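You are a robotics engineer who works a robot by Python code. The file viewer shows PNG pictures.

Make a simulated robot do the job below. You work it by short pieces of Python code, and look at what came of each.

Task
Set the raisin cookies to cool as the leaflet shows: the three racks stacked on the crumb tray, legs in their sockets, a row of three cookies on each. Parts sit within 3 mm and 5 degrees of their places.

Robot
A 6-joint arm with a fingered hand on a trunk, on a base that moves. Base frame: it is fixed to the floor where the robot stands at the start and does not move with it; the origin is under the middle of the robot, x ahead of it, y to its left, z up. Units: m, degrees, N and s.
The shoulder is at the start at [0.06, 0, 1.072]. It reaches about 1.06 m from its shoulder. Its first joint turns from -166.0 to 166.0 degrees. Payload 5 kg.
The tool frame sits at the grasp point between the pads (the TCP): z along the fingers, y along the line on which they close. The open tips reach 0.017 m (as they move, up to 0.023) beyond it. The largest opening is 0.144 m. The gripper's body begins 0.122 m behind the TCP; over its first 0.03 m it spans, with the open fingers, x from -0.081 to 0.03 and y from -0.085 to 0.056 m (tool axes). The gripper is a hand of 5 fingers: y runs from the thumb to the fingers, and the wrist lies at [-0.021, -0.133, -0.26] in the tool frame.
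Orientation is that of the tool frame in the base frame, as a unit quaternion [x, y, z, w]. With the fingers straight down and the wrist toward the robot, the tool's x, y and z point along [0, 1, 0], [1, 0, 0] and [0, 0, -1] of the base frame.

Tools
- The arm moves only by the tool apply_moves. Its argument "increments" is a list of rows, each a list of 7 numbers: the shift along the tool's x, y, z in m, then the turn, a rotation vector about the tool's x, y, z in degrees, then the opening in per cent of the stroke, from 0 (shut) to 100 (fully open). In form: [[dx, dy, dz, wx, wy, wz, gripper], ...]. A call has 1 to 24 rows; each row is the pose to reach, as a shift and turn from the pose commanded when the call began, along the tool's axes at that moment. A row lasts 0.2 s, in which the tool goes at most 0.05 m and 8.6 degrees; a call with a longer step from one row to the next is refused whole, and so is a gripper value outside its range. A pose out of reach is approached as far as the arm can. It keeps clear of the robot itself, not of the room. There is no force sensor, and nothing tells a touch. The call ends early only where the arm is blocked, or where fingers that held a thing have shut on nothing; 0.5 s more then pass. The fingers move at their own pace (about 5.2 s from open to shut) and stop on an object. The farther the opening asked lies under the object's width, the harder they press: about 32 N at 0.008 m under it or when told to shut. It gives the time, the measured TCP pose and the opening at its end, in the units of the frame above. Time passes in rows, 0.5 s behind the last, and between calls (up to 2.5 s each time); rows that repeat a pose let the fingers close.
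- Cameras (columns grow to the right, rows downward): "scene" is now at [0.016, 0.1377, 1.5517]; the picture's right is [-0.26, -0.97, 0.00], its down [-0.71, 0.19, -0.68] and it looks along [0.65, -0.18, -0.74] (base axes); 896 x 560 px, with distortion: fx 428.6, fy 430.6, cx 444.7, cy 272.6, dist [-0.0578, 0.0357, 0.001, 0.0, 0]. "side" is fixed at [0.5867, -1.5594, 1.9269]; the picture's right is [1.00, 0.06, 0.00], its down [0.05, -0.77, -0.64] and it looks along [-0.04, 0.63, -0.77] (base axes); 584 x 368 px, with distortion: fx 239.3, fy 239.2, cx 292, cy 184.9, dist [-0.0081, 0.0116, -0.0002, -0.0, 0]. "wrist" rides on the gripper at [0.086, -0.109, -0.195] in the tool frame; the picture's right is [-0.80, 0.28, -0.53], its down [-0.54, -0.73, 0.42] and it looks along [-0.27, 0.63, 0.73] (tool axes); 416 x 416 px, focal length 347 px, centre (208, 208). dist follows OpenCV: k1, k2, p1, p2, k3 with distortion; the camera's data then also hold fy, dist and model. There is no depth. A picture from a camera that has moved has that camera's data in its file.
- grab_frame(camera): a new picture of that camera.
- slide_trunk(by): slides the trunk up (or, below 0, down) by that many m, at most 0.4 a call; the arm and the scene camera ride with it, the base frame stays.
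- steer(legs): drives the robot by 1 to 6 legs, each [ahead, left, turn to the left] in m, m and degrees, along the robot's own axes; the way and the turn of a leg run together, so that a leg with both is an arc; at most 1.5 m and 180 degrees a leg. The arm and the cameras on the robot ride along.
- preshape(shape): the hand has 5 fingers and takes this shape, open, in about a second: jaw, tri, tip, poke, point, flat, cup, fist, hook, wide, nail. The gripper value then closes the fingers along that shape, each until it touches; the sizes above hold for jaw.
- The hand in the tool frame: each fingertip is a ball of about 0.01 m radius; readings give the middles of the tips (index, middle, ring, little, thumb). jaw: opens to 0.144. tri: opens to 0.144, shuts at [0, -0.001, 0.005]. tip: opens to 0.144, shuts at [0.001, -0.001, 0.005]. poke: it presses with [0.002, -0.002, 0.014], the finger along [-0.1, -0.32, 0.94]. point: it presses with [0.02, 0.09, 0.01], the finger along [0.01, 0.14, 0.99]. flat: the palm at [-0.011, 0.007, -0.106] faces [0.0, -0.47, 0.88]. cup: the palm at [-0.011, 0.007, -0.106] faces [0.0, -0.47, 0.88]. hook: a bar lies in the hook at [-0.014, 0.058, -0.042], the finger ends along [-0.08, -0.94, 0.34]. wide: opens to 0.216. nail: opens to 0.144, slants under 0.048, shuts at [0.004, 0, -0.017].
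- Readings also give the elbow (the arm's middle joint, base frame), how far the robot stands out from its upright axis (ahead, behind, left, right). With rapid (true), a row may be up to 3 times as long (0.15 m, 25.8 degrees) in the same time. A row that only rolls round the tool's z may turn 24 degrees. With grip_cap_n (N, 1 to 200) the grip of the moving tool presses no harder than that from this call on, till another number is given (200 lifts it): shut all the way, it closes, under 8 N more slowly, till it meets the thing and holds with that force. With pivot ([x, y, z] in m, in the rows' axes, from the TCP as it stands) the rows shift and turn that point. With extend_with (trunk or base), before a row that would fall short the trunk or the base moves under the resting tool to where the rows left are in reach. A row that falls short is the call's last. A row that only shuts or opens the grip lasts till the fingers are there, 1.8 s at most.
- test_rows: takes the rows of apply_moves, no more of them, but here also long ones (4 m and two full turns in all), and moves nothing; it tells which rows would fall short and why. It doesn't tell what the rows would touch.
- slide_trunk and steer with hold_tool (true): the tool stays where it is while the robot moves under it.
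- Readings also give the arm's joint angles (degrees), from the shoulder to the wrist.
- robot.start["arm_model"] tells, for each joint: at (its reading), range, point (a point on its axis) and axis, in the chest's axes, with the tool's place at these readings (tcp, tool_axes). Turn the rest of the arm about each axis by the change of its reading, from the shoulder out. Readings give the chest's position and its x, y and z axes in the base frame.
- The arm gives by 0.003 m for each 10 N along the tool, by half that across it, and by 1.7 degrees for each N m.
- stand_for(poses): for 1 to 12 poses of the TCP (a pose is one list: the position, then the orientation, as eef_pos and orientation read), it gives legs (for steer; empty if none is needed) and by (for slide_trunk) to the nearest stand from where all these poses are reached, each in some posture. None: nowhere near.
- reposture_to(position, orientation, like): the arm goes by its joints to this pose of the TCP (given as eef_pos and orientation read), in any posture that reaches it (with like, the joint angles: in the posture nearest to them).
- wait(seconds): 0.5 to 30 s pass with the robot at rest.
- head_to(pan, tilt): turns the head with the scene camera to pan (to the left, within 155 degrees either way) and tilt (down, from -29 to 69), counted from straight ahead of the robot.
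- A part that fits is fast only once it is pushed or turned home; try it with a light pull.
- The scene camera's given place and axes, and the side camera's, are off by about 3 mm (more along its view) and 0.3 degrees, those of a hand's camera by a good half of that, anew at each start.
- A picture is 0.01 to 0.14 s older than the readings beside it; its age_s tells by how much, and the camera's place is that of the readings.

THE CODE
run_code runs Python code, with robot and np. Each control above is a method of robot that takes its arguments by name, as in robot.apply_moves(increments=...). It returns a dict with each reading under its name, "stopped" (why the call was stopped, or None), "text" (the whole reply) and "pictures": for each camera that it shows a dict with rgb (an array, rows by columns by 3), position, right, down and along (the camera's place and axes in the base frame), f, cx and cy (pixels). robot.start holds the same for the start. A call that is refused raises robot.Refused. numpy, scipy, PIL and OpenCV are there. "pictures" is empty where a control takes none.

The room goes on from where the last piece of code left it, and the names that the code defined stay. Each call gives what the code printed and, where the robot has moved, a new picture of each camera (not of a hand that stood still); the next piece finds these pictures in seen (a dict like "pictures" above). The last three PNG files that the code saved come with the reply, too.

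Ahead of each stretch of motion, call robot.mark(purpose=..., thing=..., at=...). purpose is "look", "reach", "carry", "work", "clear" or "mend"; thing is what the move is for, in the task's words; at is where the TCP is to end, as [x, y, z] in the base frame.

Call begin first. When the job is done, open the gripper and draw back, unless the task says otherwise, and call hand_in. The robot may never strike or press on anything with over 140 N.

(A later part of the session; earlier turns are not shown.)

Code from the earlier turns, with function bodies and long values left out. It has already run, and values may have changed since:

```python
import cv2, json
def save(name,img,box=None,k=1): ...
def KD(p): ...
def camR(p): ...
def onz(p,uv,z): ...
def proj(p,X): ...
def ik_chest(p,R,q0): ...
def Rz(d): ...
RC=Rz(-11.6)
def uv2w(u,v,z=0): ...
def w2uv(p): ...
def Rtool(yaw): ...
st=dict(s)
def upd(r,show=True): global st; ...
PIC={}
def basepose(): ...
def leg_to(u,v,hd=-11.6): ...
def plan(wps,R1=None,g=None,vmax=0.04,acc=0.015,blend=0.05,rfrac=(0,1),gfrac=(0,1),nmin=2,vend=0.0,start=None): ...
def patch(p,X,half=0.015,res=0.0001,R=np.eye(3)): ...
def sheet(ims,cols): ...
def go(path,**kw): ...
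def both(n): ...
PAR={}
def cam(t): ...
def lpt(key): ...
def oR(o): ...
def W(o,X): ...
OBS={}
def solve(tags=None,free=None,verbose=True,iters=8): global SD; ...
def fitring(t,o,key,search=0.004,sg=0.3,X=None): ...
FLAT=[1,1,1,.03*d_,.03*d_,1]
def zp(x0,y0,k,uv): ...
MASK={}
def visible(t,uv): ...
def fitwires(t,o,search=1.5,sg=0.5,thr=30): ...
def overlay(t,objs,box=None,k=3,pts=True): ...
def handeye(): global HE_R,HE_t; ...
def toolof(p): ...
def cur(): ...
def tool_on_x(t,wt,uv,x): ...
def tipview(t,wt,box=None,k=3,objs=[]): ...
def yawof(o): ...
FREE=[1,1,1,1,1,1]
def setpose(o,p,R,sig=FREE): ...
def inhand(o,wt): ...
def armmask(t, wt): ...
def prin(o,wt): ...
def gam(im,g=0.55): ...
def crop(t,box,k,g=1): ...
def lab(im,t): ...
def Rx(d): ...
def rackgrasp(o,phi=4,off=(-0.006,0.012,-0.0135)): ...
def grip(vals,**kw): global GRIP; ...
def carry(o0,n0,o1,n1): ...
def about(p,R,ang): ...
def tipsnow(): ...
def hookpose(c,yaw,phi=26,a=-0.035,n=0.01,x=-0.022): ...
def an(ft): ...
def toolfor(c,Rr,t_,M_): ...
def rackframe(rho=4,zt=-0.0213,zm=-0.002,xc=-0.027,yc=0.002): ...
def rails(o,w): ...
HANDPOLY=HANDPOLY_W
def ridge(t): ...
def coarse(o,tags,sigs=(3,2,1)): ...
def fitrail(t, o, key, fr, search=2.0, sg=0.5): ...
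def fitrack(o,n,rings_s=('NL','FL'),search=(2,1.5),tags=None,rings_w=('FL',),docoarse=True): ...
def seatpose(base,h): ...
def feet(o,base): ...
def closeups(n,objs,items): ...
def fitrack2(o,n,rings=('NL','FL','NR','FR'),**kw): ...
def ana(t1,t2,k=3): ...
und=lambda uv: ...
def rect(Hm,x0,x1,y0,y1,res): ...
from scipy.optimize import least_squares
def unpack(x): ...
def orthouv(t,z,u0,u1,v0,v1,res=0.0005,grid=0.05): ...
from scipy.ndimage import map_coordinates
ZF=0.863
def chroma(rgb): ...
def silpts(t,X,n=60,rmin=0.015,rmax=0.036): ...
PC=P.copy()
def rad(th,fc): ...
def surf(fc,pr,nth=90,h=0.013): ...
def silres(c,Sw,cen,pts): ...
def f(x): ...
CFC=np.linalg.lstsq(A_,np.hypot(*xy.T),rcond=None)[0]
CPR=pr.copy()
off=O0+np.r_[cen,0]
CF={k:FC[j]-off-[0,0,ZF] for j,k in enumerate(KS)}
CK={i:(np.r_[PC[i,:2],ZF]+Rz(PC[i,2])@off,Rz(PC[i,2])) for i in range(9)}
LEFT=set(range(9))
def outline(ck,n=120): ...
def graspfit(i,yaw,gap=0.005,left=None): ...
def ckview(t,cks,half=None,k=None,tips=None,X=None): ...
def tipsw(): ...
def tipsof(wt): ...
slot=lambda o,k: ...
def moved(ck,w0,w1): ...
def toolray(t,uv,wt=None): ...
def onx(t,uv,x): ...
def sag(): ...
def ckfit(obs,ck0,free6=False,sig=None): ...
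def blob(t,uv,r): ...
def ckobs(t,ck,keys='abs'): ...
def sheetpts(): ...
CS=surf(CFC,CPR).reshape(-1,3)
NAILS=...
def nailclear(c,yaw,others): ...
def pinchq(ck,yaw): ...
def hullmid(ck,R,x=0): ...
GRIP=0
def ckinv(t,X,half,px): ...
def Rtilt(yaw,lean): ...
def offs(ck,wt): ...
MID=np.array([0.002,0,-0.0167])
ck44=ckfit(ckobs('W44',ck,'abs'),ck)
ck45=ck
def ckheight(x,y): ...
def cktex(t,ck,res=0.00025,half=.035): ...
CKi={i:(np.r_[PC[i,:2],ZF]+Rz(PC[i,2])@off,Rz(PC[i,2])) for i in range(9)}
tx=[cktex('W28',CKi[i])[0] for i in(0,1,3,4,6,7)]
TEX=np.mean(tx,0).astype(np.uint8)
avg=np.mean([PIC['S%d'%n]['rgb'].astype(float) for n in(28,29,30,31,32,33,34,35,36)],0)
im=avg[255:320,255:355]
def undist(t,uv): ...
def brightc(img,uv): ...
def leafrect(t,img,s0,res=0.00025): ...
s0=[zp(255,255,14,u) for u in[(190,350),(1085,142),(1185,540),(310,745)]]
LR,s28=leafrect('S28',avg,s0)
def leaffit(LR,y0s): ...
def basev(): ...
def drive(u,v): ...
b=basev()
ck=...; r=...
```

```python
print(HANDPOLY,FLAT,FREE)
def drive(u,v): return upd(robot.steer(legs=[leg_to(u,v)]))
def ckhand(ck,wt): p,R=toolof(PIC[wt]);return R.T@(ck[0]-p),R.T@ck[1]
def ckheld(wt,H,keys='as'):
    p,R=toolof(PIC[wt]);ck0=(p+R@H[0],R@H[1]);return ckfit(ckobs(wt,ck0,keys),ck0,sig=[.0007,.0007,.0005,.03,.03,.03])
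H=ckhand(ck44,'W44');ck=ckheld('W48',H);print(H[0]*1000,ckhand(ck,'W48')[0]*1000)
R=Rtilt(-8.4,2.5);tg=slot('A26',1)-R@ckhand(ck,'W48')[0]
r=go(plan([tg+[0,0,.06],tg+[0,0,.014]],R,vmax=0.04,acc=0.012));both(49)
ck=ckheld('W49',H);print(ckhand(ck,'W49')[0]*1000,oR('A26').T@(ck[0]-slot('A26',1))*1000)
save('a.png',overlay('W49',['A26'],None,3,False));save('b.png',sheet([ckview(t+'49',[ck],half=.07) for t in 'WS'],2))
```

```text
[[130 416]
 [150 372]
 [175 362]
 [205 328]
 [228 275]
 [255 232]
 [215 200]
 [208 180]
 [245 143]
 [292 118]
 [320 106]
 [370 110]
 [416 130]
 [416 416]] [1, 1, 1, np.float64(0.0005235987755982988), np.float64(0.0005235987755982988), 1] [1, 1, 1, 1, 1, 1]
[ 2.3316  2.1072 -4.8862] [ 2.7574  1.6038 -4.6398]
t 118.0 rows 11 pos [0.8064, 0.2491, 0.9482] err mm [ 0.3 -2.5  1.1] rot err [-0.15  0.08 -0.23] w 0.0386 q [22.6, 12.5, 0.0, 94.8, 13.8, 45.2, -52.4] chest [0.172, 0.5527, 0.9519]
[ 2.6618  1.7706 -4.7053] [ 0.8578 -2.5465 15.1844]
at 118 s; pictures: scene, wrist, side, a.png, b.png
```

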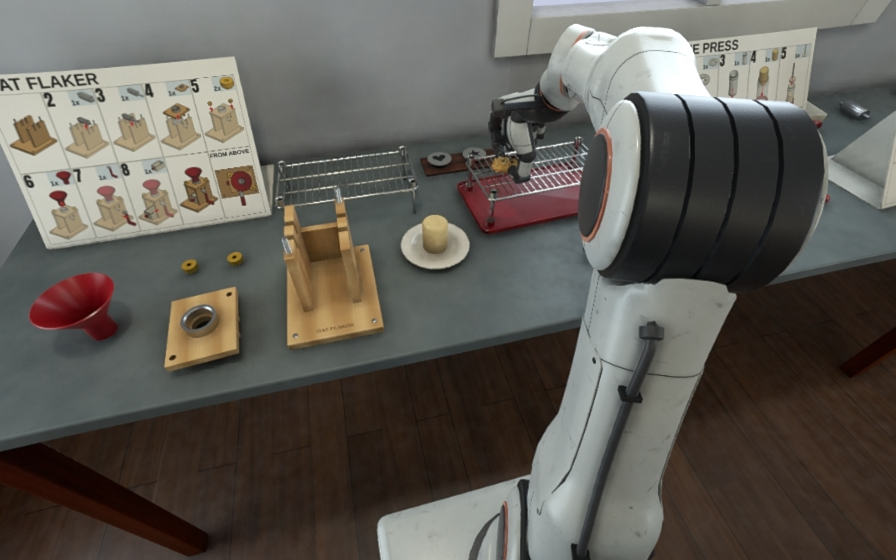

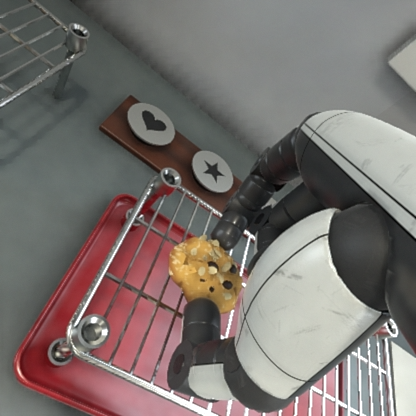

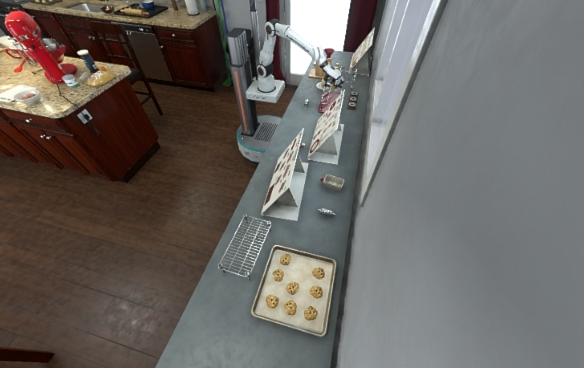

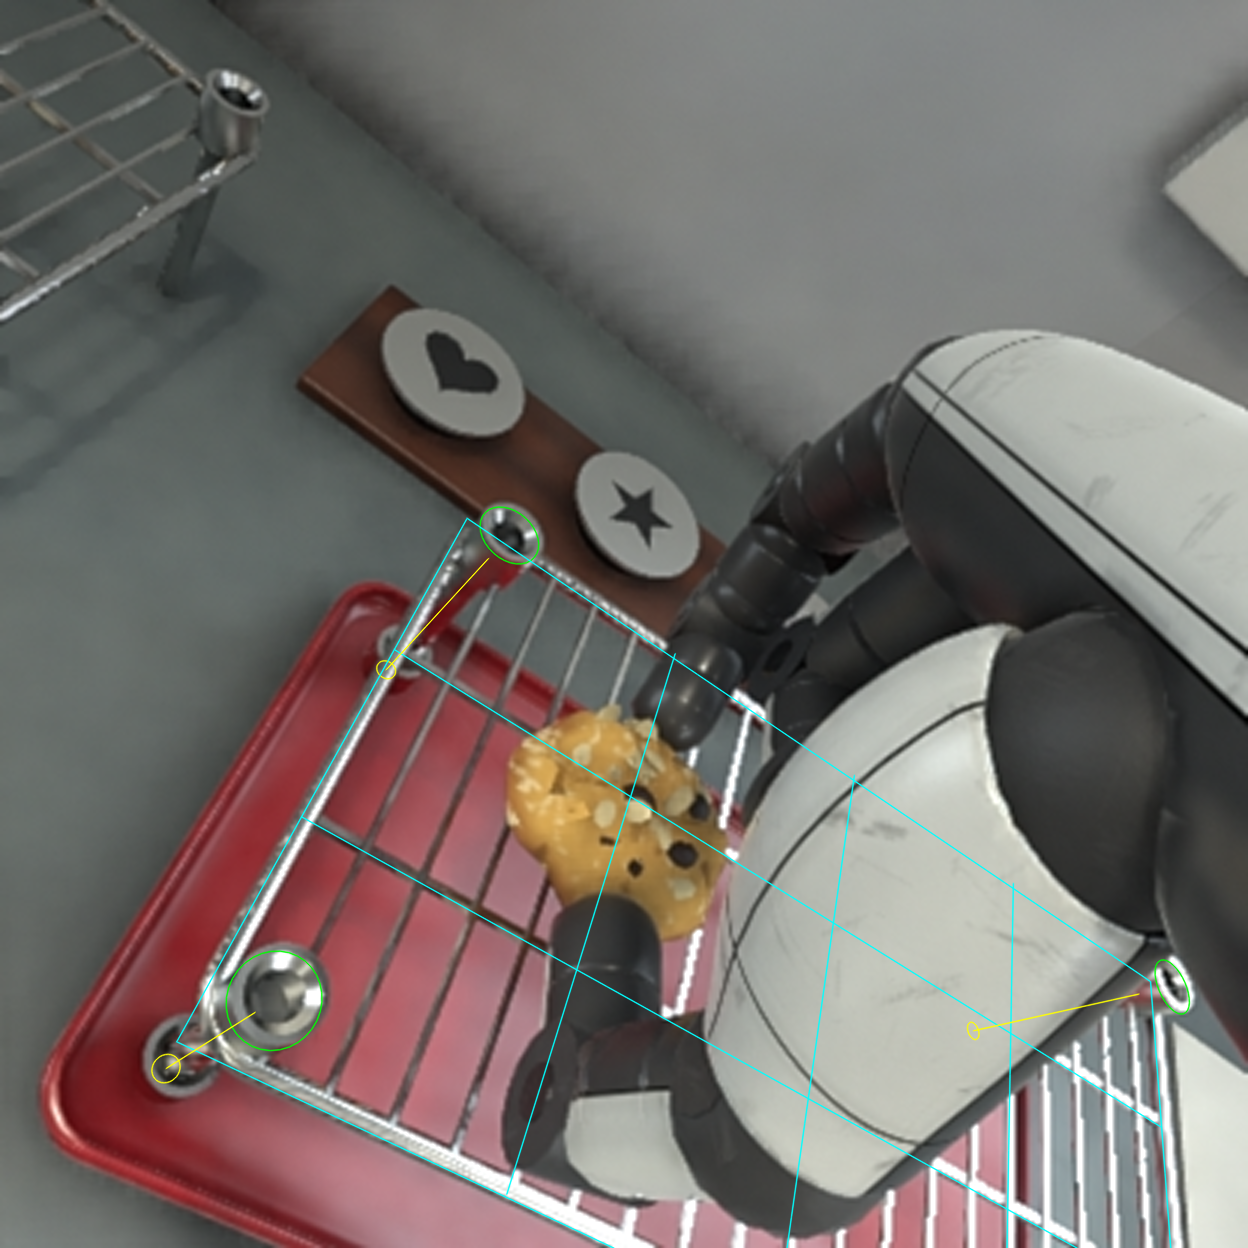

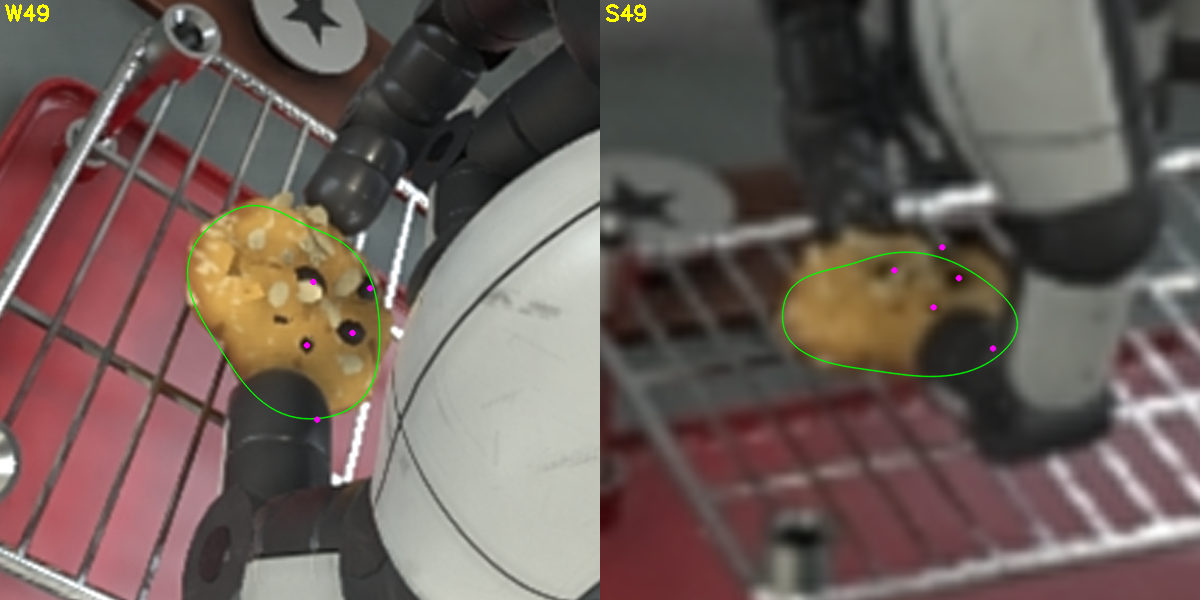

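```python
HP_WIDE=HANDPOLY.copy()
HP_NAIL=np.array([(162,385),(168,345),(178,335),(178,300),(163,265),(172,238),(205,228),(232,185),(262,145),(300,112),(330,105),(375,118),(416,135),(416,366),(384,325),(345,365),(300,410),(260,416),(228,406),(185,402)])
def rackrings(o0,o,wt,keys=('NL','FL','FR'),search=0.003):
    global HANDPOLY
    HANDPOLY=HP_NAIL;setpose(o,PAR['o_'+o0][:3],oR(o0),[.002,.002,.0002,.0005,.0005,.005])
    for k in keys:
        X=W(o,lpt(('ring',k)))
        if visible(wt,proj(cam(wt),X+np.array([[.006,0,0],[-.006,0,0],[0,.006,0],[0,-.006,0]]))).all(): print(k,fitring(wt,o,('ring',k),search,0.4),end=' ')
    if wt in OBS and any(k[0]==o for k in OBS[wt]): solve([wt],['o_'+o],verbose=False)
    print(o,((PAR['o_'+o][:3]-PAR['o_'+o0][:3])*1000).round(2),round(yawof(o),2))
rackrings('A26','A49','W49')
def ckerr(ck,o,k): return (oR(o).T@(ck[0]-slot(o,k))*1000).round(1)
print(ckerr(ck,'A49',1),'tilt',np.degrees(ck[1][:2,2]).round(1))
tg=slot('A49',1)-R@ckhand(ck,'W49')[0]+[0,0,-0.001]
r=go(plan([tg+[0,0,.007],tg],R,vmax=0.006,acc=0.004,blend=.003));print(sag());both(50)
rackrings('A49','A50','W50');ck=ckheld('W50',H);print(ckhand(ck,'W50')[0]*1000,ckerr(ck,'A50',1))
save('b.png',sheet([ckview(t+'50',[ck],half=.07) for t in 'WS'],2))
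```

```text
NL [1.  0.2] FL [ 1.2 -0.4] A49 [ 0.55 -0.14  0.02] -8.62
[ 0.  -2.5 15.2] tilt [-1.   0.5]
t 119.3 rows 5 pos [0.8065, 0.2534, 0.933] err mm [-0.1  2.   0.3] rot err [-0.2   0.11  0.31] w 0.0393 q [22.3, 12.9, 0.0, 96.5, 15.7, 43.0, -53.6] chest [0.172, 0.5527, 0.9519]
[-0.4  0.1  1.4]
NL [-0.4  0.6] FL [0.4 0.6] A50 [-0.17  0.67  0.09] -8.6
[ 2.7405  1.6614 -4.6569] [-0.3  1.5 -0.8]
at 119 s; pictures: scene, wrist, side, b.png
```

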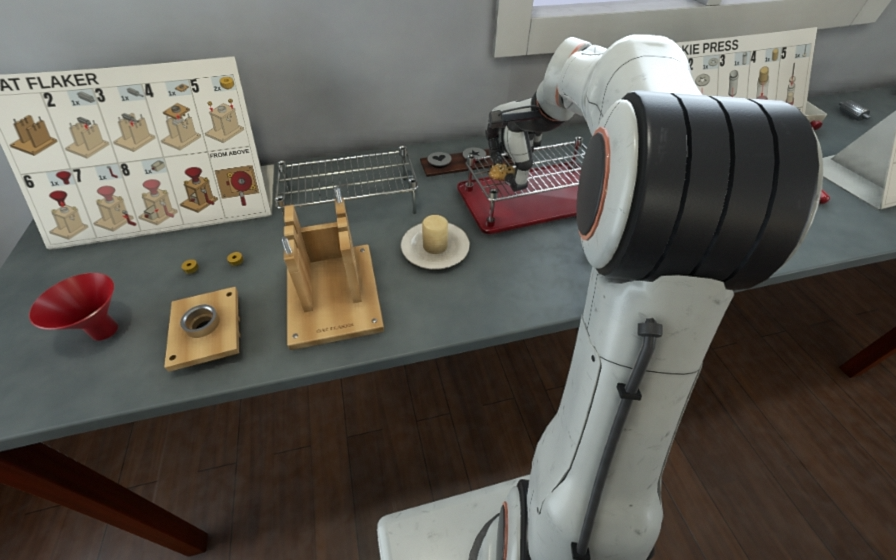

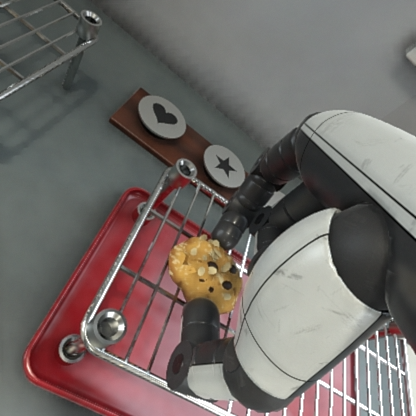

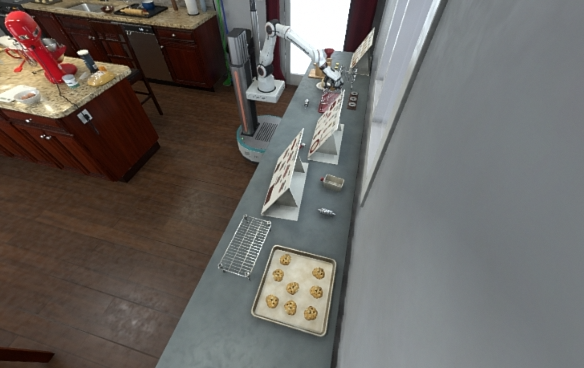

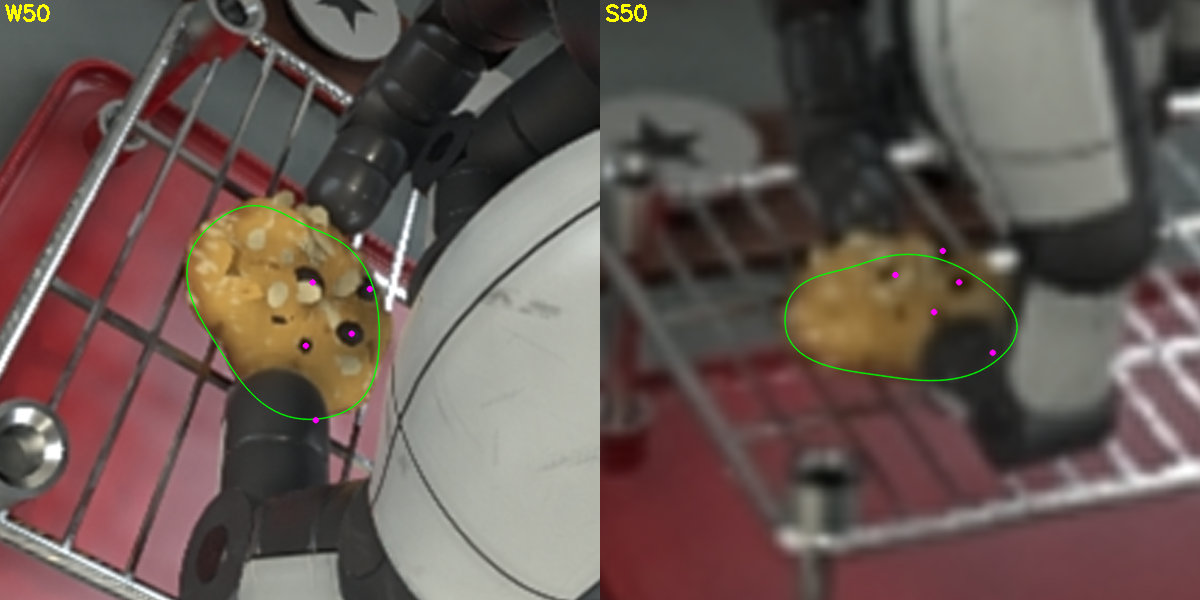

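```python
r=upd(robot.apply_moves(increments=[[-0.0014,0.0002,0,0,0,0,0]]),show=False);both(51);print(sag())
rackrings('A50','A51','W51');ck=ckheld('W51',H);print(ckerr(ck,'A51',1),ckerr(ck,'A26',1))
t=robot.test_rows(increments=[[0,0,0,0,0,0,0]]);print({k:v for k,v in t.items() if k not in('text','pictures')})
```

```text
[ 2.2 -0.5  1.7]
NL [ 0.4 -1.4] FL [ 1.2 -1.6] A51 [ 0.15 -1.47  0.09] -8.65
[-0.1 -0.4 -0.6] [ 0.9 -1.2 -0.4]
{'stopped': None, 'every row is in reach': '', 'fingertips at the last pose, as now bent (base frame)': [[0.836, 0.251, 0.95], [0.798, 0.242, 1.014], [0.791, 0.219, 1.022], [0.788, 0.203, 1.03], [0.777, 0.26, 0.949]]}
at 120 s; pictures: scene, wrist, side
```

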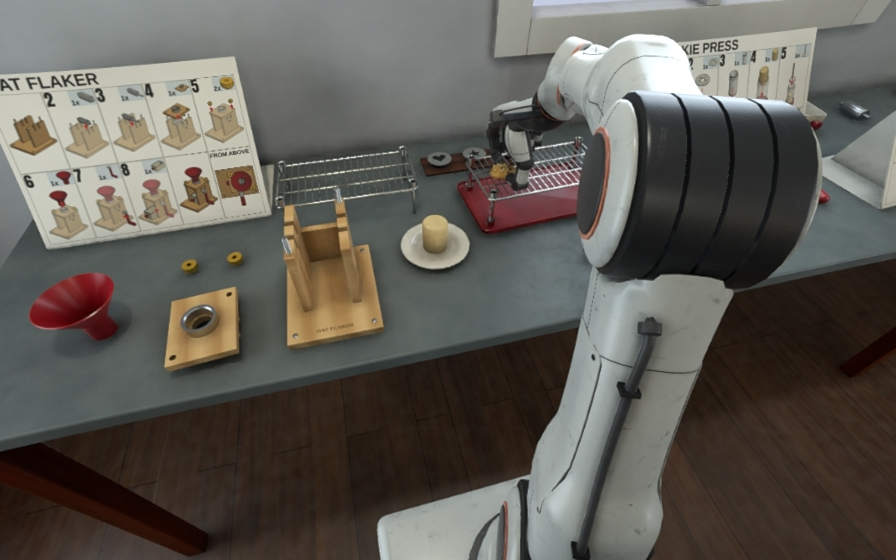

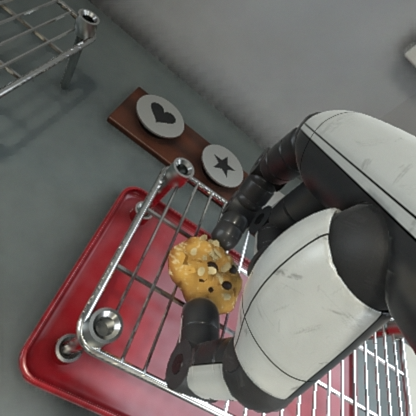

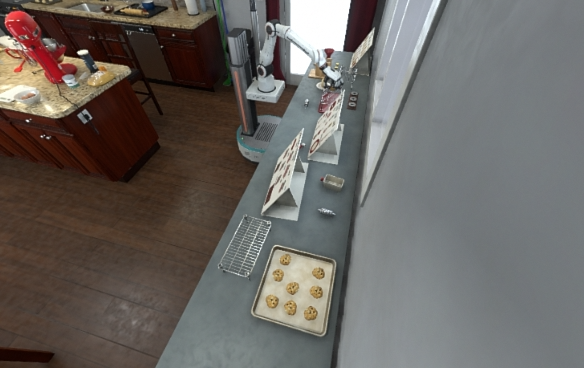

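```python
def shiftof(t0,t1,X,half=0.015,res=0.0002):
    a,b=[patch(cam(t),X,half,res).astype(np.float32).mean(2) for t in(t0,t1)];M=np.eye(2,3,dtype=np.float32)
    try: cc,M=cv2.findTransformECC(a,b,M,cv2.MOTION_TRANSLATION,(3,100,1e-6),None,9)
    except Exception: return None
    return (-M[::-1,2]*res*1000).round(2),round(cc,2)
heart=onz(cam('W50'),(160,117),0.872)
for t0,t1 in[('W49','W50'),('W50','W51'),('S49','S50'),('S50','S51')]:
    print(t0,t1,'heart',shiftof(t0,t1,heart,.025),'ring',shiftof(t0,t1,W('A26',lpt(('ring','NL'))),.011),'sock',shiftof(t0,t1,W('T',lpt(('sock','NL'))),.011),'traycorner',shiftof(t0,t1,W('T',[-.078,.145,-.01]),.015))
```

```text
W49 W50 heart (array([1.  , 0.75], dtype=float32), 1.0) ring (array([-0.07,  1.05], dtype=float32), 0.92) sock (array([0.47, 0.42], dtype=float32), 0.64) traycorner (array([5.24, 8.44], dtype=float32), 0.62)
W50 W51 heart (array([ 0.46, -1.48], dtype=float32), 0.99) ring (array([ 0.27, -1.64], dtype=float32), 0.97) sock (array([ 0.13, -1.14], dtype=float32), 0.91) traycorner (array([-1.34, -3.44], dtype=float32), 0.86)
S49 S50 heart (array([ 0.05, -0.01], dtype=float32), 1.0) ring (array([-0.1,  0.1], dtype=float32), 0.96) sock (array([-10.7 ,   2.73], dtype=float32), 0.53) traycorner (array([ 0.09, -0.05], dtype=float32), 0.97)
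S50 S51 heart (array([-0.09, -0.02], dtype=float32), 1.0) ring (array([-0.12, -0.07], dtype=float32), 0.99) sock (array([-0.22,  0.04], dtype=float32), 0.99) traycorner (array([-0.01,  0.04], dtype=float32), 0.99)
at 120 s; pictures: none, as the robot has not moved
```

```python
def release_up(yaw,top=1.17,g=33,dv=-0.10,u=0.745):
    global GRIP
    p,R=cur();b=basev();end=uv2w(u,b[1]+dv,top)
    robot.mark(purpose='clear',thing='raisin cookie',at=end.tolist())
    GRIP=g;pa=[(p,R,g)]+plan([p+[0,0,.07],end],Rtilt(yaw,2.5),vmax=0.045,acc=0.010,rfrac=(0.3,1),blend=0.04,start=(p,R))
    return go(pa,grip_cap_n=10)
r=release_up(0)
both(52);ck0=(slot('A51',1),Rz(np.degrees(np.arctan2(ck[1][1,0],ck[1][0,0]))))
save('b.png',sheet([ckview(t+'52',[ck0],half=.07) for t in 'WS'],2))
```

```text
t 123.5 rows 13 pos [0.8227, 0.3184, 1.1701] err mm [-2.   0.9  0.8] rot err [ 0.23 -0.   -0.1 ] w 0.0453 q [17.3, 13.8, 0.0, 61.9, -4.3, 82.2, -53.2] chest [0.1719, 0.5529, 0.9519]
at 124 s; pictures: scene, wrist, side, b.png
```

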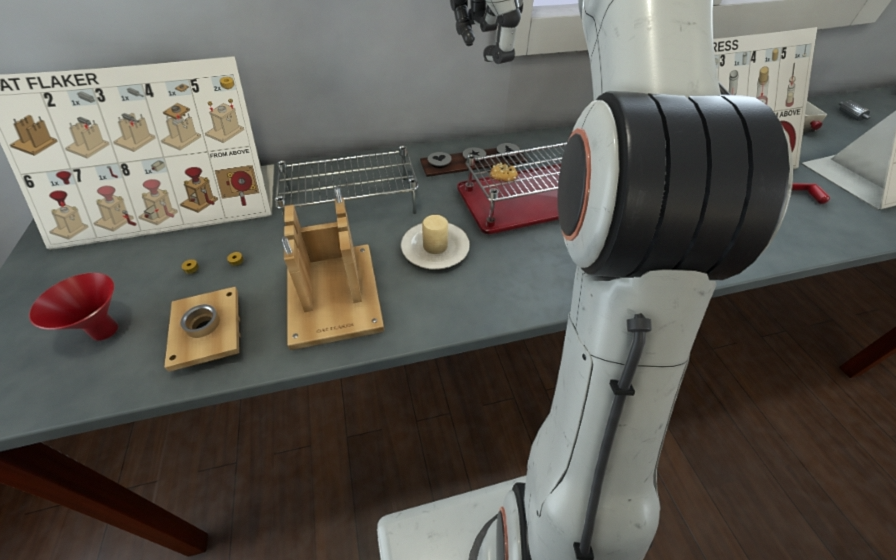

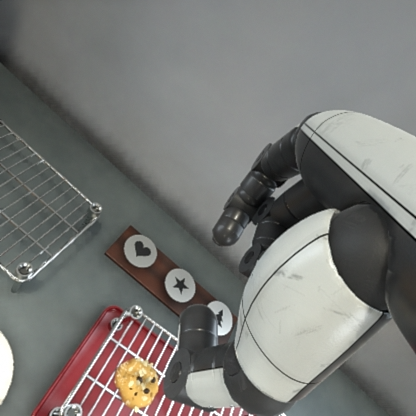

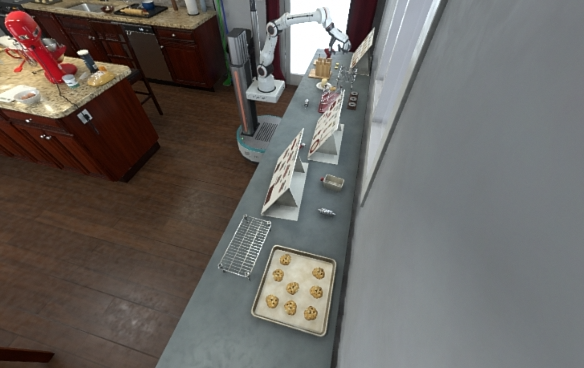

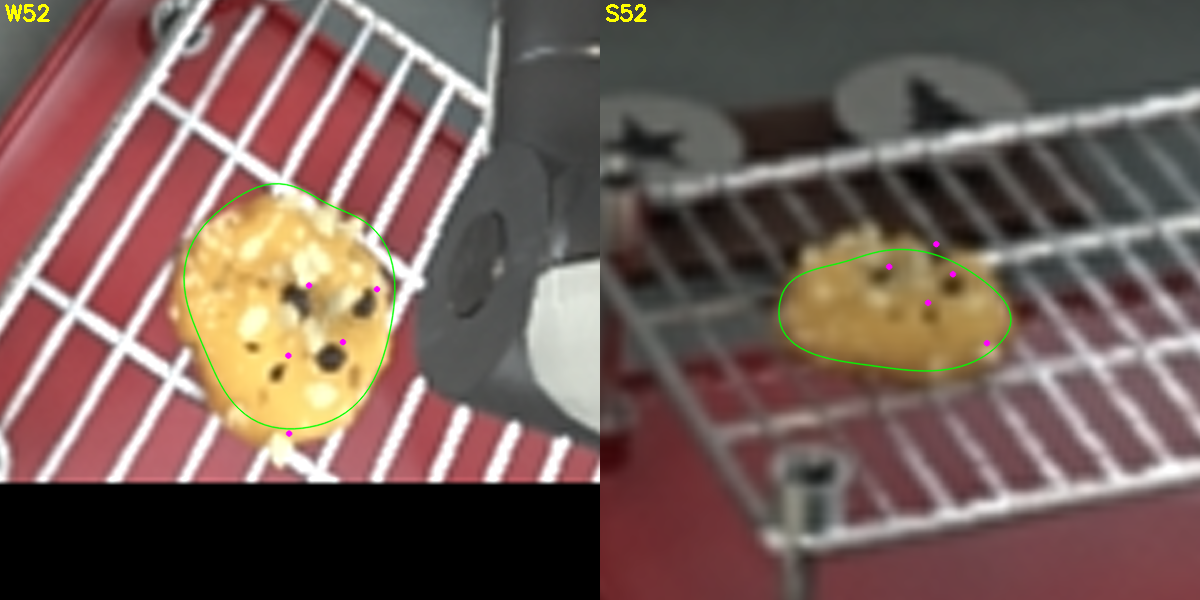

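```python
def rackfit1(o0,o,t,cks=(),rings=('NL','FL'),wt=None):
    # the rack in one picture: wires and rings, cookies masked out
    global HANDPOLY
    from scipy.spatial import ConvexHull
    HANDPOLY=HP_NAIL if PIC[t]['st'].get('shape')=='nail' else HP_WIDE
    setpose(o,PAR['o_'+o0][:3],oR(o0),[.002,.002,.0001,.0005,.0005,.005]);MASK[t]=[]
    if t[0]=='S': armmask(t,wt or 'W'+t[1:])
    for ck in cks: uv=proj(cam(t),(CS*1.2)@ck[1].T+ck[0]);MASK[t].append(uv[ConvexHull(uv).vertices])
    OBS[t]={}
    for sr in(2,1.5):
        n=fitwires(t,o,sr,sg=0.7)
        for k in rings:
            X=W(o,lpt(('ring',k)))
            if visible(t,proj(cam(t),X+np.array([[.007,0,0],[-.007,0,0],[0,.007,0],[0,-.007,0]]))).all(): fitring(t,o,('ring',k),0.003,0.4)
        solve([t],['o_'+o],verbose=False)
    print(t,n,'rack shift',((PAR['o_'+o][:3]-PAR['o_'+o0][:3])*1000).round(1),round(yawof(o),2))
def ckon(t,o0,k,ck0,keys='abs',others=()):
    rackfit1(o0,'X'+t,t,[ck0,*others]);ck0=(np.r_[ck0[0][:2],slot('X'+t,k)[2]],ck0[1])
    for _ in range(2): ck0=ckfit(ckobs(t,ck0,keys),ck0)
    print('   cookie',k,ckerr(ck0,'X'+t,k),'yaw',np.degrees(np.arctan2(ck0[1][1,0],ck0[1][0,0])).round(1));return ck0
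ck1=(ck0[0]+[-.004,.001,0],ck0[1])
cw=ckon('W52','A26',1,ck1);cs_=ckon('S52','A26',1,cw,'as')
save('b.png',sheet([ckview('W52',[cw],half=.07),ckview('S52',[cs_],half=.07)],2))
```

```text
W52 22 rack shift [-1.1 -0.7 -0. ] -8.32
   cookie 1 [-2.2  0.7  0. ] yaw -118.5
S52 49 rack shift [ 0.1 -0.2  0. ] -8.25
   cookie 1 [-3.2  1.4  0. ] yaw -114.7
at 124 s; pictures: b.png
```

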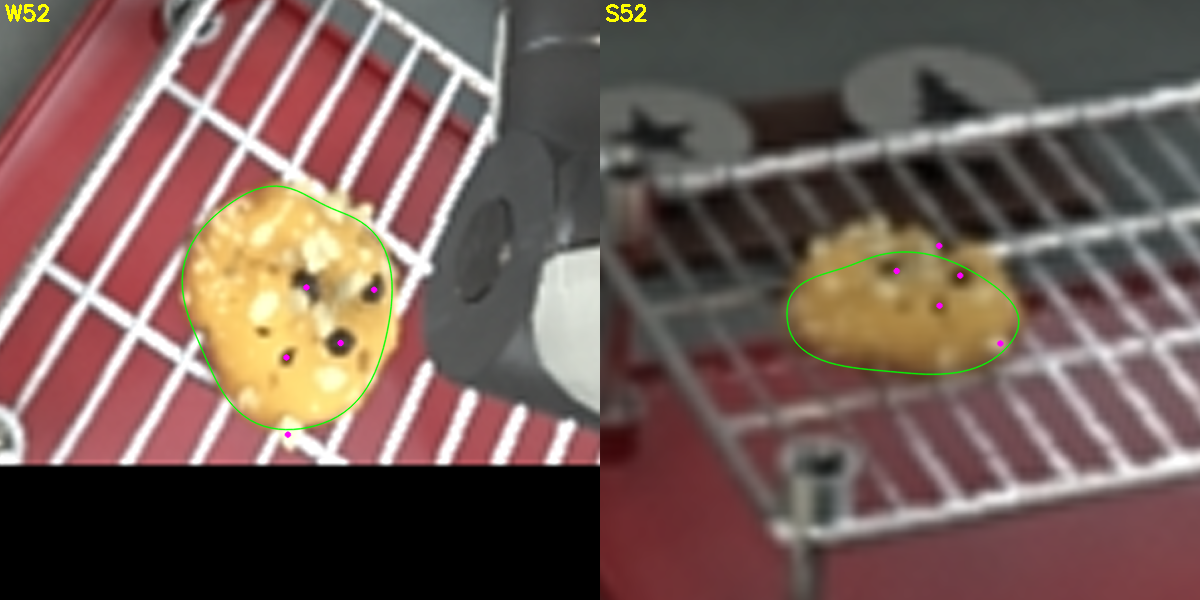

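```python
slot=lambda o,k:W(o,[0,0.079*k,-0.0001])
cw=ckon('W52','A26',1,cw);cs_=ckon('S52','A26',1,cw,'as')
PL={('A',1):cw};LEFT.discard(3)
NAILS[:,2]-=0.001
def options(ids=None,yaws=range(-80,61,5),mn=2):
    for i in ids or sorted(LEFT):
        cy=np.degrees(np.arctan2(CK[i][1][1,0],CK[i][1][0,0]));o=[]
        for y in yaws:
            if 58<=(y-cy)%180<=137:
                c=nailclear(CK[i][0],y,LEFT-{i})
                if min(c)>=mn: o.append('%d:(%d,%d|%d)'%(y,*c,(y-cy)%360))
        print(i,np.round(w2uv(CK[i][0])[:2],3),' '.join(o))
options(mn=0)
```

```text
W52 22 rack shift [-1.1 -0.7 -0. ] -8.32
   cookie 1 [-1.9  0.4  0. ] yaw -118.4
S52 49 rack shift [ 0.1 -0.2  0. ] -8.25
   cookie 1 [-2.   0.7  0. ] yaw -114.7
0 [ 0.752 -1.002] 
1 [ 0.739 -1.079] 40:(2,7|313)
2 [ 0.746 -1.186] 30:(0,11|81) 35:(2,11|86)
4 [ 0.814 -1.114] -75:(63,0|85) -70:(66,3|90) -65:(69,6|95) -60:(70,5|100) -55:(66,2|105) -50:(62,0|110)
5 [ 0.826 -1.189] 5:(27,0|269) 10:(22,3|274) 15:(17,7|279) 20:(12,11|284) 25:(7,16|289) 30:(3,20|294)
6 [ 0.909 -1.026] 35:(9,23|60) 40:(10,18|65) 45:(7,14|70) 50:(5,9|75) 55:(3,5|80) 60:(1,2|85)
7 [ 0.914 -1.105] -80:(22,0|311) -75:(18,3|316) 30:(1,22|61) 35:(4,22|66) 40:(8,17|71) 45:(12,12|76) 50:(16,8|81) 55:(21,4|86) 60:(25,1|91)
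8 [ 0.908 -1.19 ] -65:(2,22|277) -60:(5,24|282) -55:(7,22|287) -50:(4,17|292) -45:(2,12|297)
at 124 s; pictures: none, as the robot has not moved
```

```python
N=52
def look():
    global N
    N+=1;both(N);return 'W%d'%N
def pickpose(ck,yaw,h):
    R=Rtilt(yaw,2.5);Ry=Rtool(yaw);return np.r_[ck[0][:2],h]+Ry@[0,hullmid(ck,Ry)-0.002,0]-R@MID,R
def view(ck,wt,half=.06,extra=()):
    tw=tipsof(wt)[[0,2]];return [gam(ckview(t+wt[1:],[ck,*extra],tips=tw,half=half),.7) for t in 'WS']
def approach(i,yaw,keys='abs'):
    tg,R=pickpose(CK[i],yaw,0.889)
    r=go(plan([tg+[0,0,.07],tg],R,g=33,vmax=0.045,acc=0.012,rfrac=(0,0.85)));wt=look()
    ck=CK[i]
    for _ in range(2): ck=ckfit(ckobs(wt,ck,keys),ck)
    print(wt,((ck[0]-CK[i][0])*1000).round(1),offs(ck,wt));save('a.png',sheet(view(ck,wt),2));return ck
robot.mark(purpose='reach',thing='raisin cookie',at=pickpose(CK[5],25,.875)[0].tolist())
drive(0.065,-1.10);print(basev())
ck=approach(5,25)
```

```text
Traceback (most recent call last):
  File "code95", line 17, in <module>
    drive(0.065,-1.10);print(basev())
    ~~~~~^^^^^^^^^^^^^
  File "code88", line 3, in drive
    def drive(u,v): return upd(robot.steer(legs=[leg_to(u,v)]))
                               ~~~~~~~~~~~^^^^^^^^^^^^^^^^^^^^
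Refused: -1.6761838865516936 is not a number from -1.5 to 1.5
at 124 s; pictures: none, as the robot has not moved
```

```python
def reachq(u,v,p,R,q0=(10,20,0,80,0,50,-40)):
    c=uv2w(u,v,st['chest position'][2]);q,e=ik_chest(RC.T@(p-c),RC.T@R,np.array(q0,float));return q.round(0),round(e,4)
print(reachq(.06,-0.88,*pickpose(CK[5],25,.87)),reachq(.06,-0.95,*pickpose(CK[5],25,.87)))
def drive(u,v):
    b=basev();return upd(robot.steer(legs=[leg_to(u,np.clip(v,b[1]-1.498,b[1]+1.498))]))
if reachq(.06,-0.88,*pickpose(CK[5],25,.87))[1]<0.001:
    drive(0.068,-1.10);print(basev())
    ck=approach(5,25)
```

```text
(array([  34.,   57.,    0.,   39.,   13.,   87., -104.]), np.float64(0.0)) (array([  30.,   47.,    0.,   56.,   19.,   76., -102.]), np.float64(0.0))
{'stopped': None, 't': 131.1, 'eef_pos': [0.5305, -1.1691, 1.1716], 'orientation': [0.708, 0.705, 0.018, 0.014], 'grip_width': 0.0453, 'joint angles': [17.3, 13.9, 0.0, 61.9, -4.3, 82.3, -53.2], 'robot x, y, heading': [-0.1192, -0.9334, -11.6], 'chest position': [-0.1215, -0.933, 0.9512]}
[ 0.0686 -0.9384]
t 134.0 rows 13 pos [0.5701, -1.3351, 0.8708] err mm [-0.9 -3.1 -1.2] rot err [ 0.25  0.04 -0.34] w 0.0453 q [31.2, 46.6, 0.0, 54.4, 17.0, 79.7, -102.0] chest [-0.1206, -0.9326, 0.9515]
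W53 [0.6 0.8 0. ] {'idx': np.float64(5.1), 'th': np.float64(16.4), 'lat': np.float64(3.2), 'h': array([25.6, 24.2])}
at 134 s; pictures: scene, wrist, side, a.png
```

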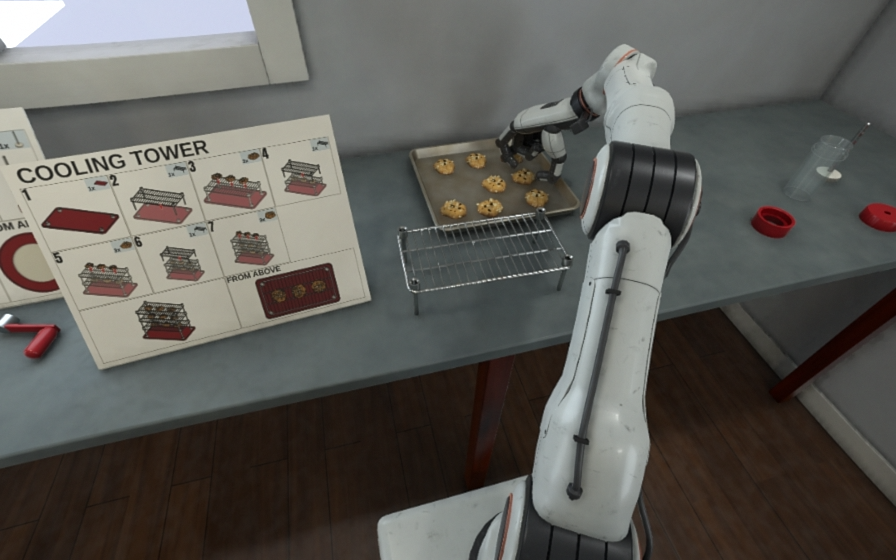

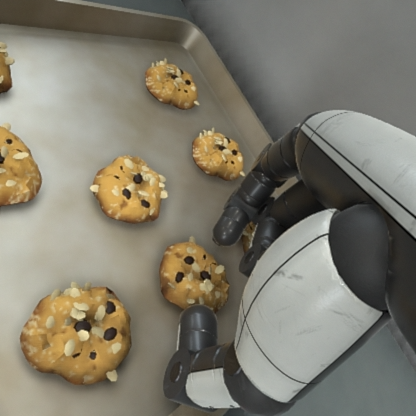

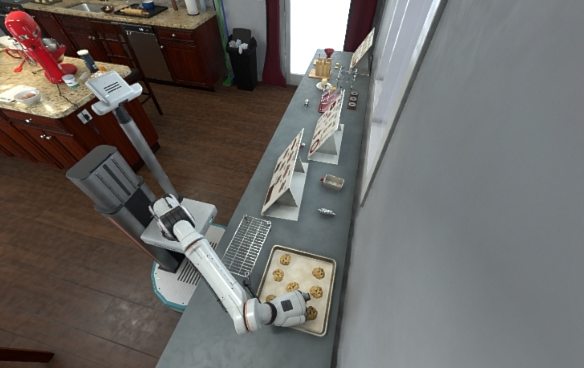

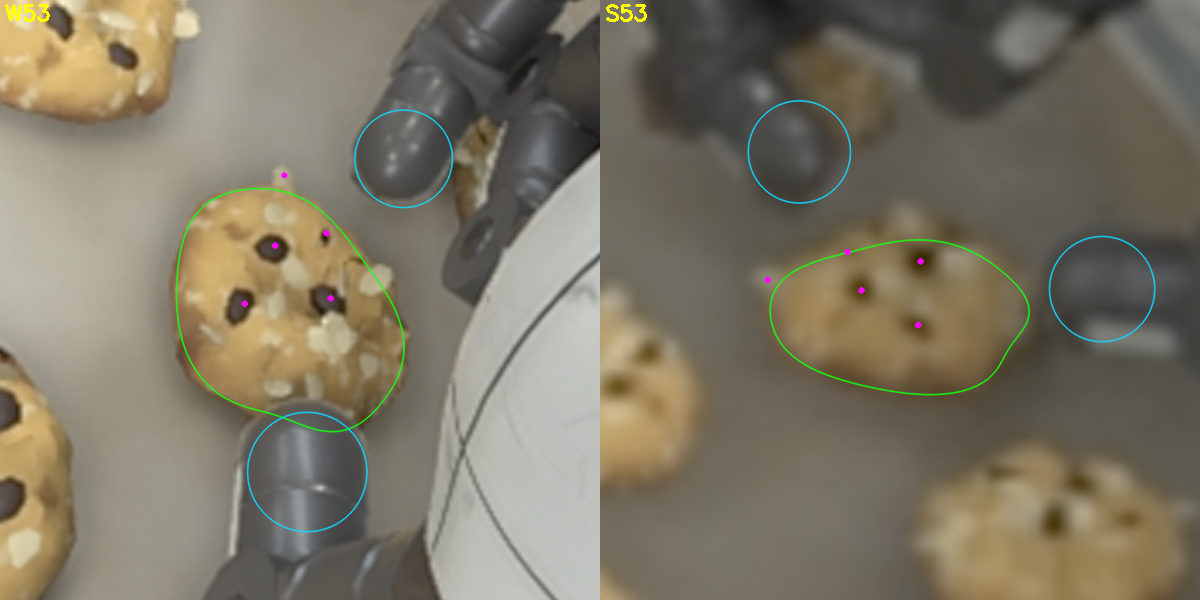

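```python
def land(ck,yaw,keys='abs',h=0.871):
    tg,R=pickpose(ck,yaw,h)
    r=go(plan([tg+[0,0,.011],tg],R,vmax=.006,acc=.004,blend=.003));wt=look();ck2=ckfit(ckobs(wt,ck,keys),ck);o=offs(ck2,wt);print(wt,o,'sag',sag(),((ck2[0]-ck[0])*1000).round(1))
    return ck2,(o['idx']>4 and o['th']>8.8 and o['h'].mean()<13.6 and abs(o['lat'])<3.5),wt
def shut(ck,keys='abs'):
    r=grip([0],grip_cap_n=5);wt=look();ck2=ck
    for _ in range(2): ck2=ckfit(ckobs(wt,ck2,keys),ck2)
    print(wt,offs(ck2,wt),((ck2[0]-ck[0])*1000).round(1),np.ptp(tipsnow()[[0,4],1]));return ck2,wt
ck,ok,w1=land(ck,25,'abc');ims=view(ck,w1)
if ok: ck,w2=shut(ck,'abc');ims+=view(ck,w2);H=ckhand(ck,w2)
save('a.png',sheet(ims,2))
```

```text
t 135.3 rows 5 pos [0.5721, -1.331, 0.8575] err mm [1.  2.2 4.5] rot err [-0.21 -0.    0.22] w 0.046 q [30.6, 46.5, 0.0, 56.4, 18.1, 77.5, -102.8] chest [-0.121, -0.9325, 0.9516]
W54 {'idx': np.float64(9.4), 'th': np.float64(11.0), 'lat': np.float64(-0.4), 'h': array([13.2, 12. ])} sag [0.7 0.9 3.3] [-0.4  0.9 -0. ]
t 136.4 None w 0.04 [[0.0021, 0.0302, -0.0153], [-0.012, -0.005, -0.074], [-0.0356, -0.0103, -0.0848], [-0.051, -0.0101, -0.0931], [0.0021, -0.0305, -0.0182]]
W55 {'idx': np.float64(4.9), 'th': np.float64(7.5), 'lat': np.float64(-0.3), 'h': array([11.3, 11.6])} [ 1.9  0.5 -0. ] 0.06077983745202069
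at 136 s; pictures: scene, wrist, side, a.png
```

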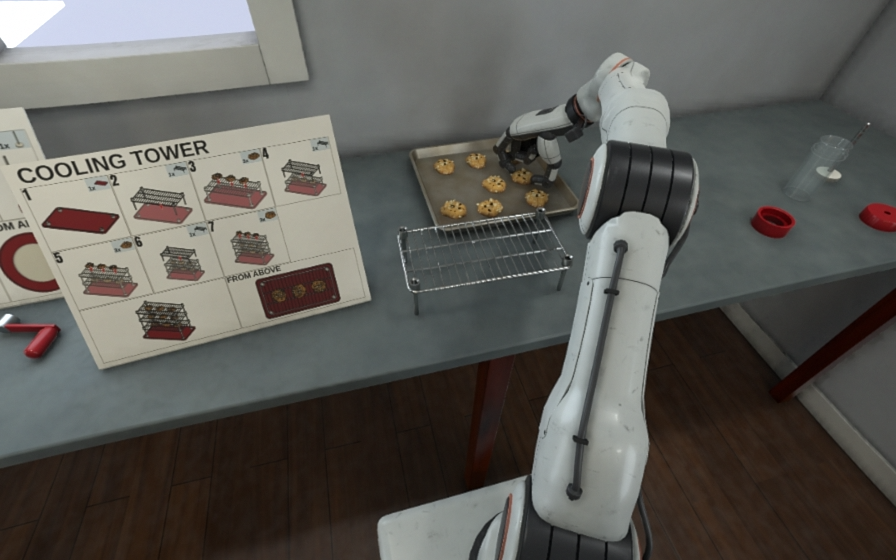

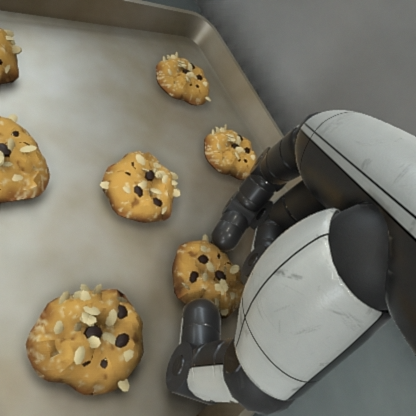

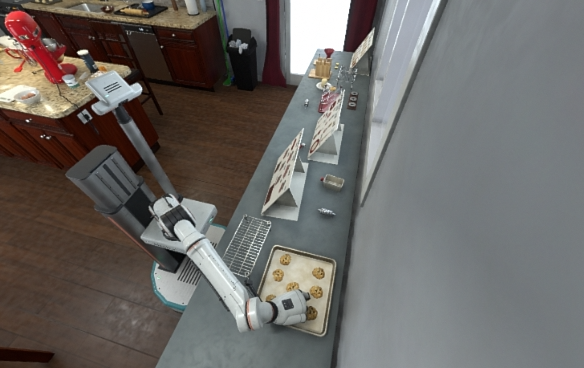

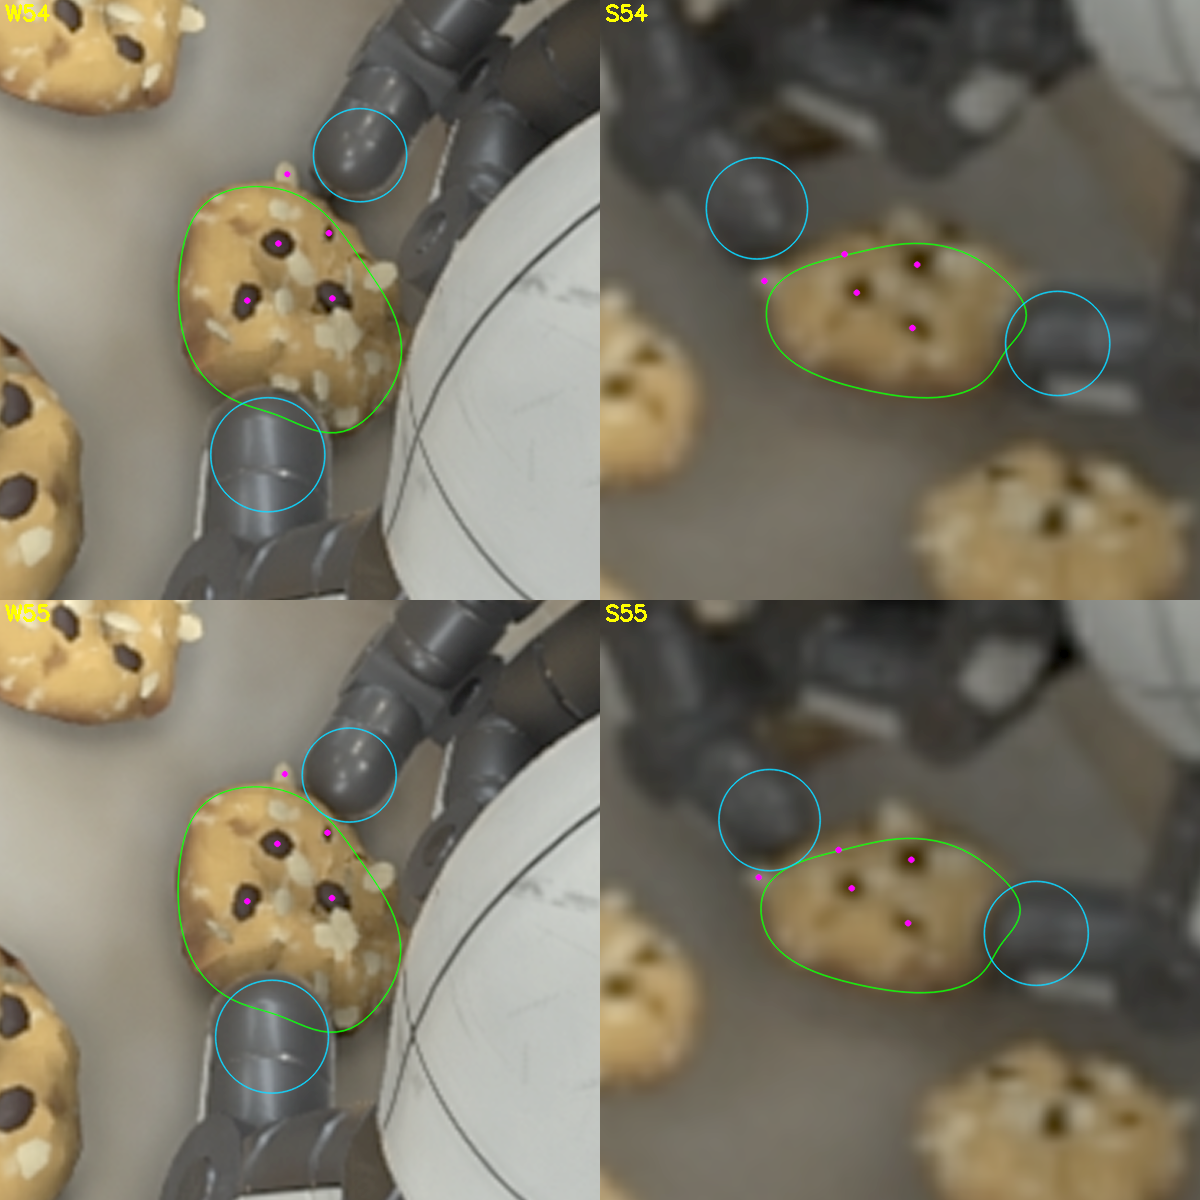

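```python
def slip(wa,wb,H,keys):
    o=[]
    for w in(wa,wb):
        p,R=toolof(PIC[w]);o.append(np.array([uv for _,_,uv in ckobs(w,(p+R@H[0],R@H[1]),keys)]))
    d=o[1]-o[0];print('slip px',d.round(1).tolist());return np.median(np.hypot(*d.T))
def liftcarry(w2,H,o,k,keys,top=1.17):
    robot.mark(purpose='carry',thing='raisin cookie',at=(slot(o,k)-[0,0,.005]).tolist())
    p,R=cur();up=R.T@[0,0,1.];w0=st['grip_width']
    r=upd(robot.apply_moves(increments=[[*(up*z).tolist(),0,0,0,0] for z in(.005,.012,.020,.028)]),show=False);w3=look()
    print(r['t'],r['stopped'],r['grip_width'])
    if r['stopped'] or r['grip_width']<w0-.0025 or slip(w2,w3,H,keys)>2.5: print('CHECK');return False
    r=go(plan([cur()[0]+[0,0,.08],uv2w(0.745,basev()[1]-0.10,top)],Rtilt(-8.4,2.5),vmax=0.04,acc=0.012));w4=look()
    if not r or r['stopped'] or r['grip_width']<w0-.003 or slip(w3,w4,H,keys)>2.5: print('CHECK');return False
    drive(0.065,w2uv(slot(o,k))[1]+0.09);print(basev());w5=look();slip(w4,w5,H,keys)
    return not st['stopped'] and st['grip_width']>w0-.003
def hover(H,o,k,keys,bias=(0.0012,-0.0003,0),others=()):
    ck=ckheld('W%d'%N,H,keys);R=Rtilt(-8.4,2.5);tg=slot(o,k)+oR(o)@bias-R@ckhand(ck,'W%d'%N)[0]
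    r=go(plan([tg+[0,0,.05],tg+[0,0,.010]],R,vmax=0.04,acc=0.012));return ckrel(H,o,k,keys,others)
def ckrel(H,o,k,keys,others=()):
    wt=look();ck=ckheld(wt,H,keys);rackrings(o,'X'+wt,wt);e=ckerr(ck,'X'+wt,k);print(wt,'cookie off',e,'sag',sag())
    save('a.png',overlay(wt,['X'+wt],None,2,False));save('b.png',sheet(view(ck,wt,.07),2));return e
ok=liftcarry(w2,H,'A26',0,'abc')
if ok: LEFT.discard(5);e=hover(H,'A26',0,'abc')
```

```text
137.7 stopped in row 4: the held thing left the tool; the commanded pose is now the measured one 0.0265
CHECK
at 138 s; pictures: scene, wrist, side
```

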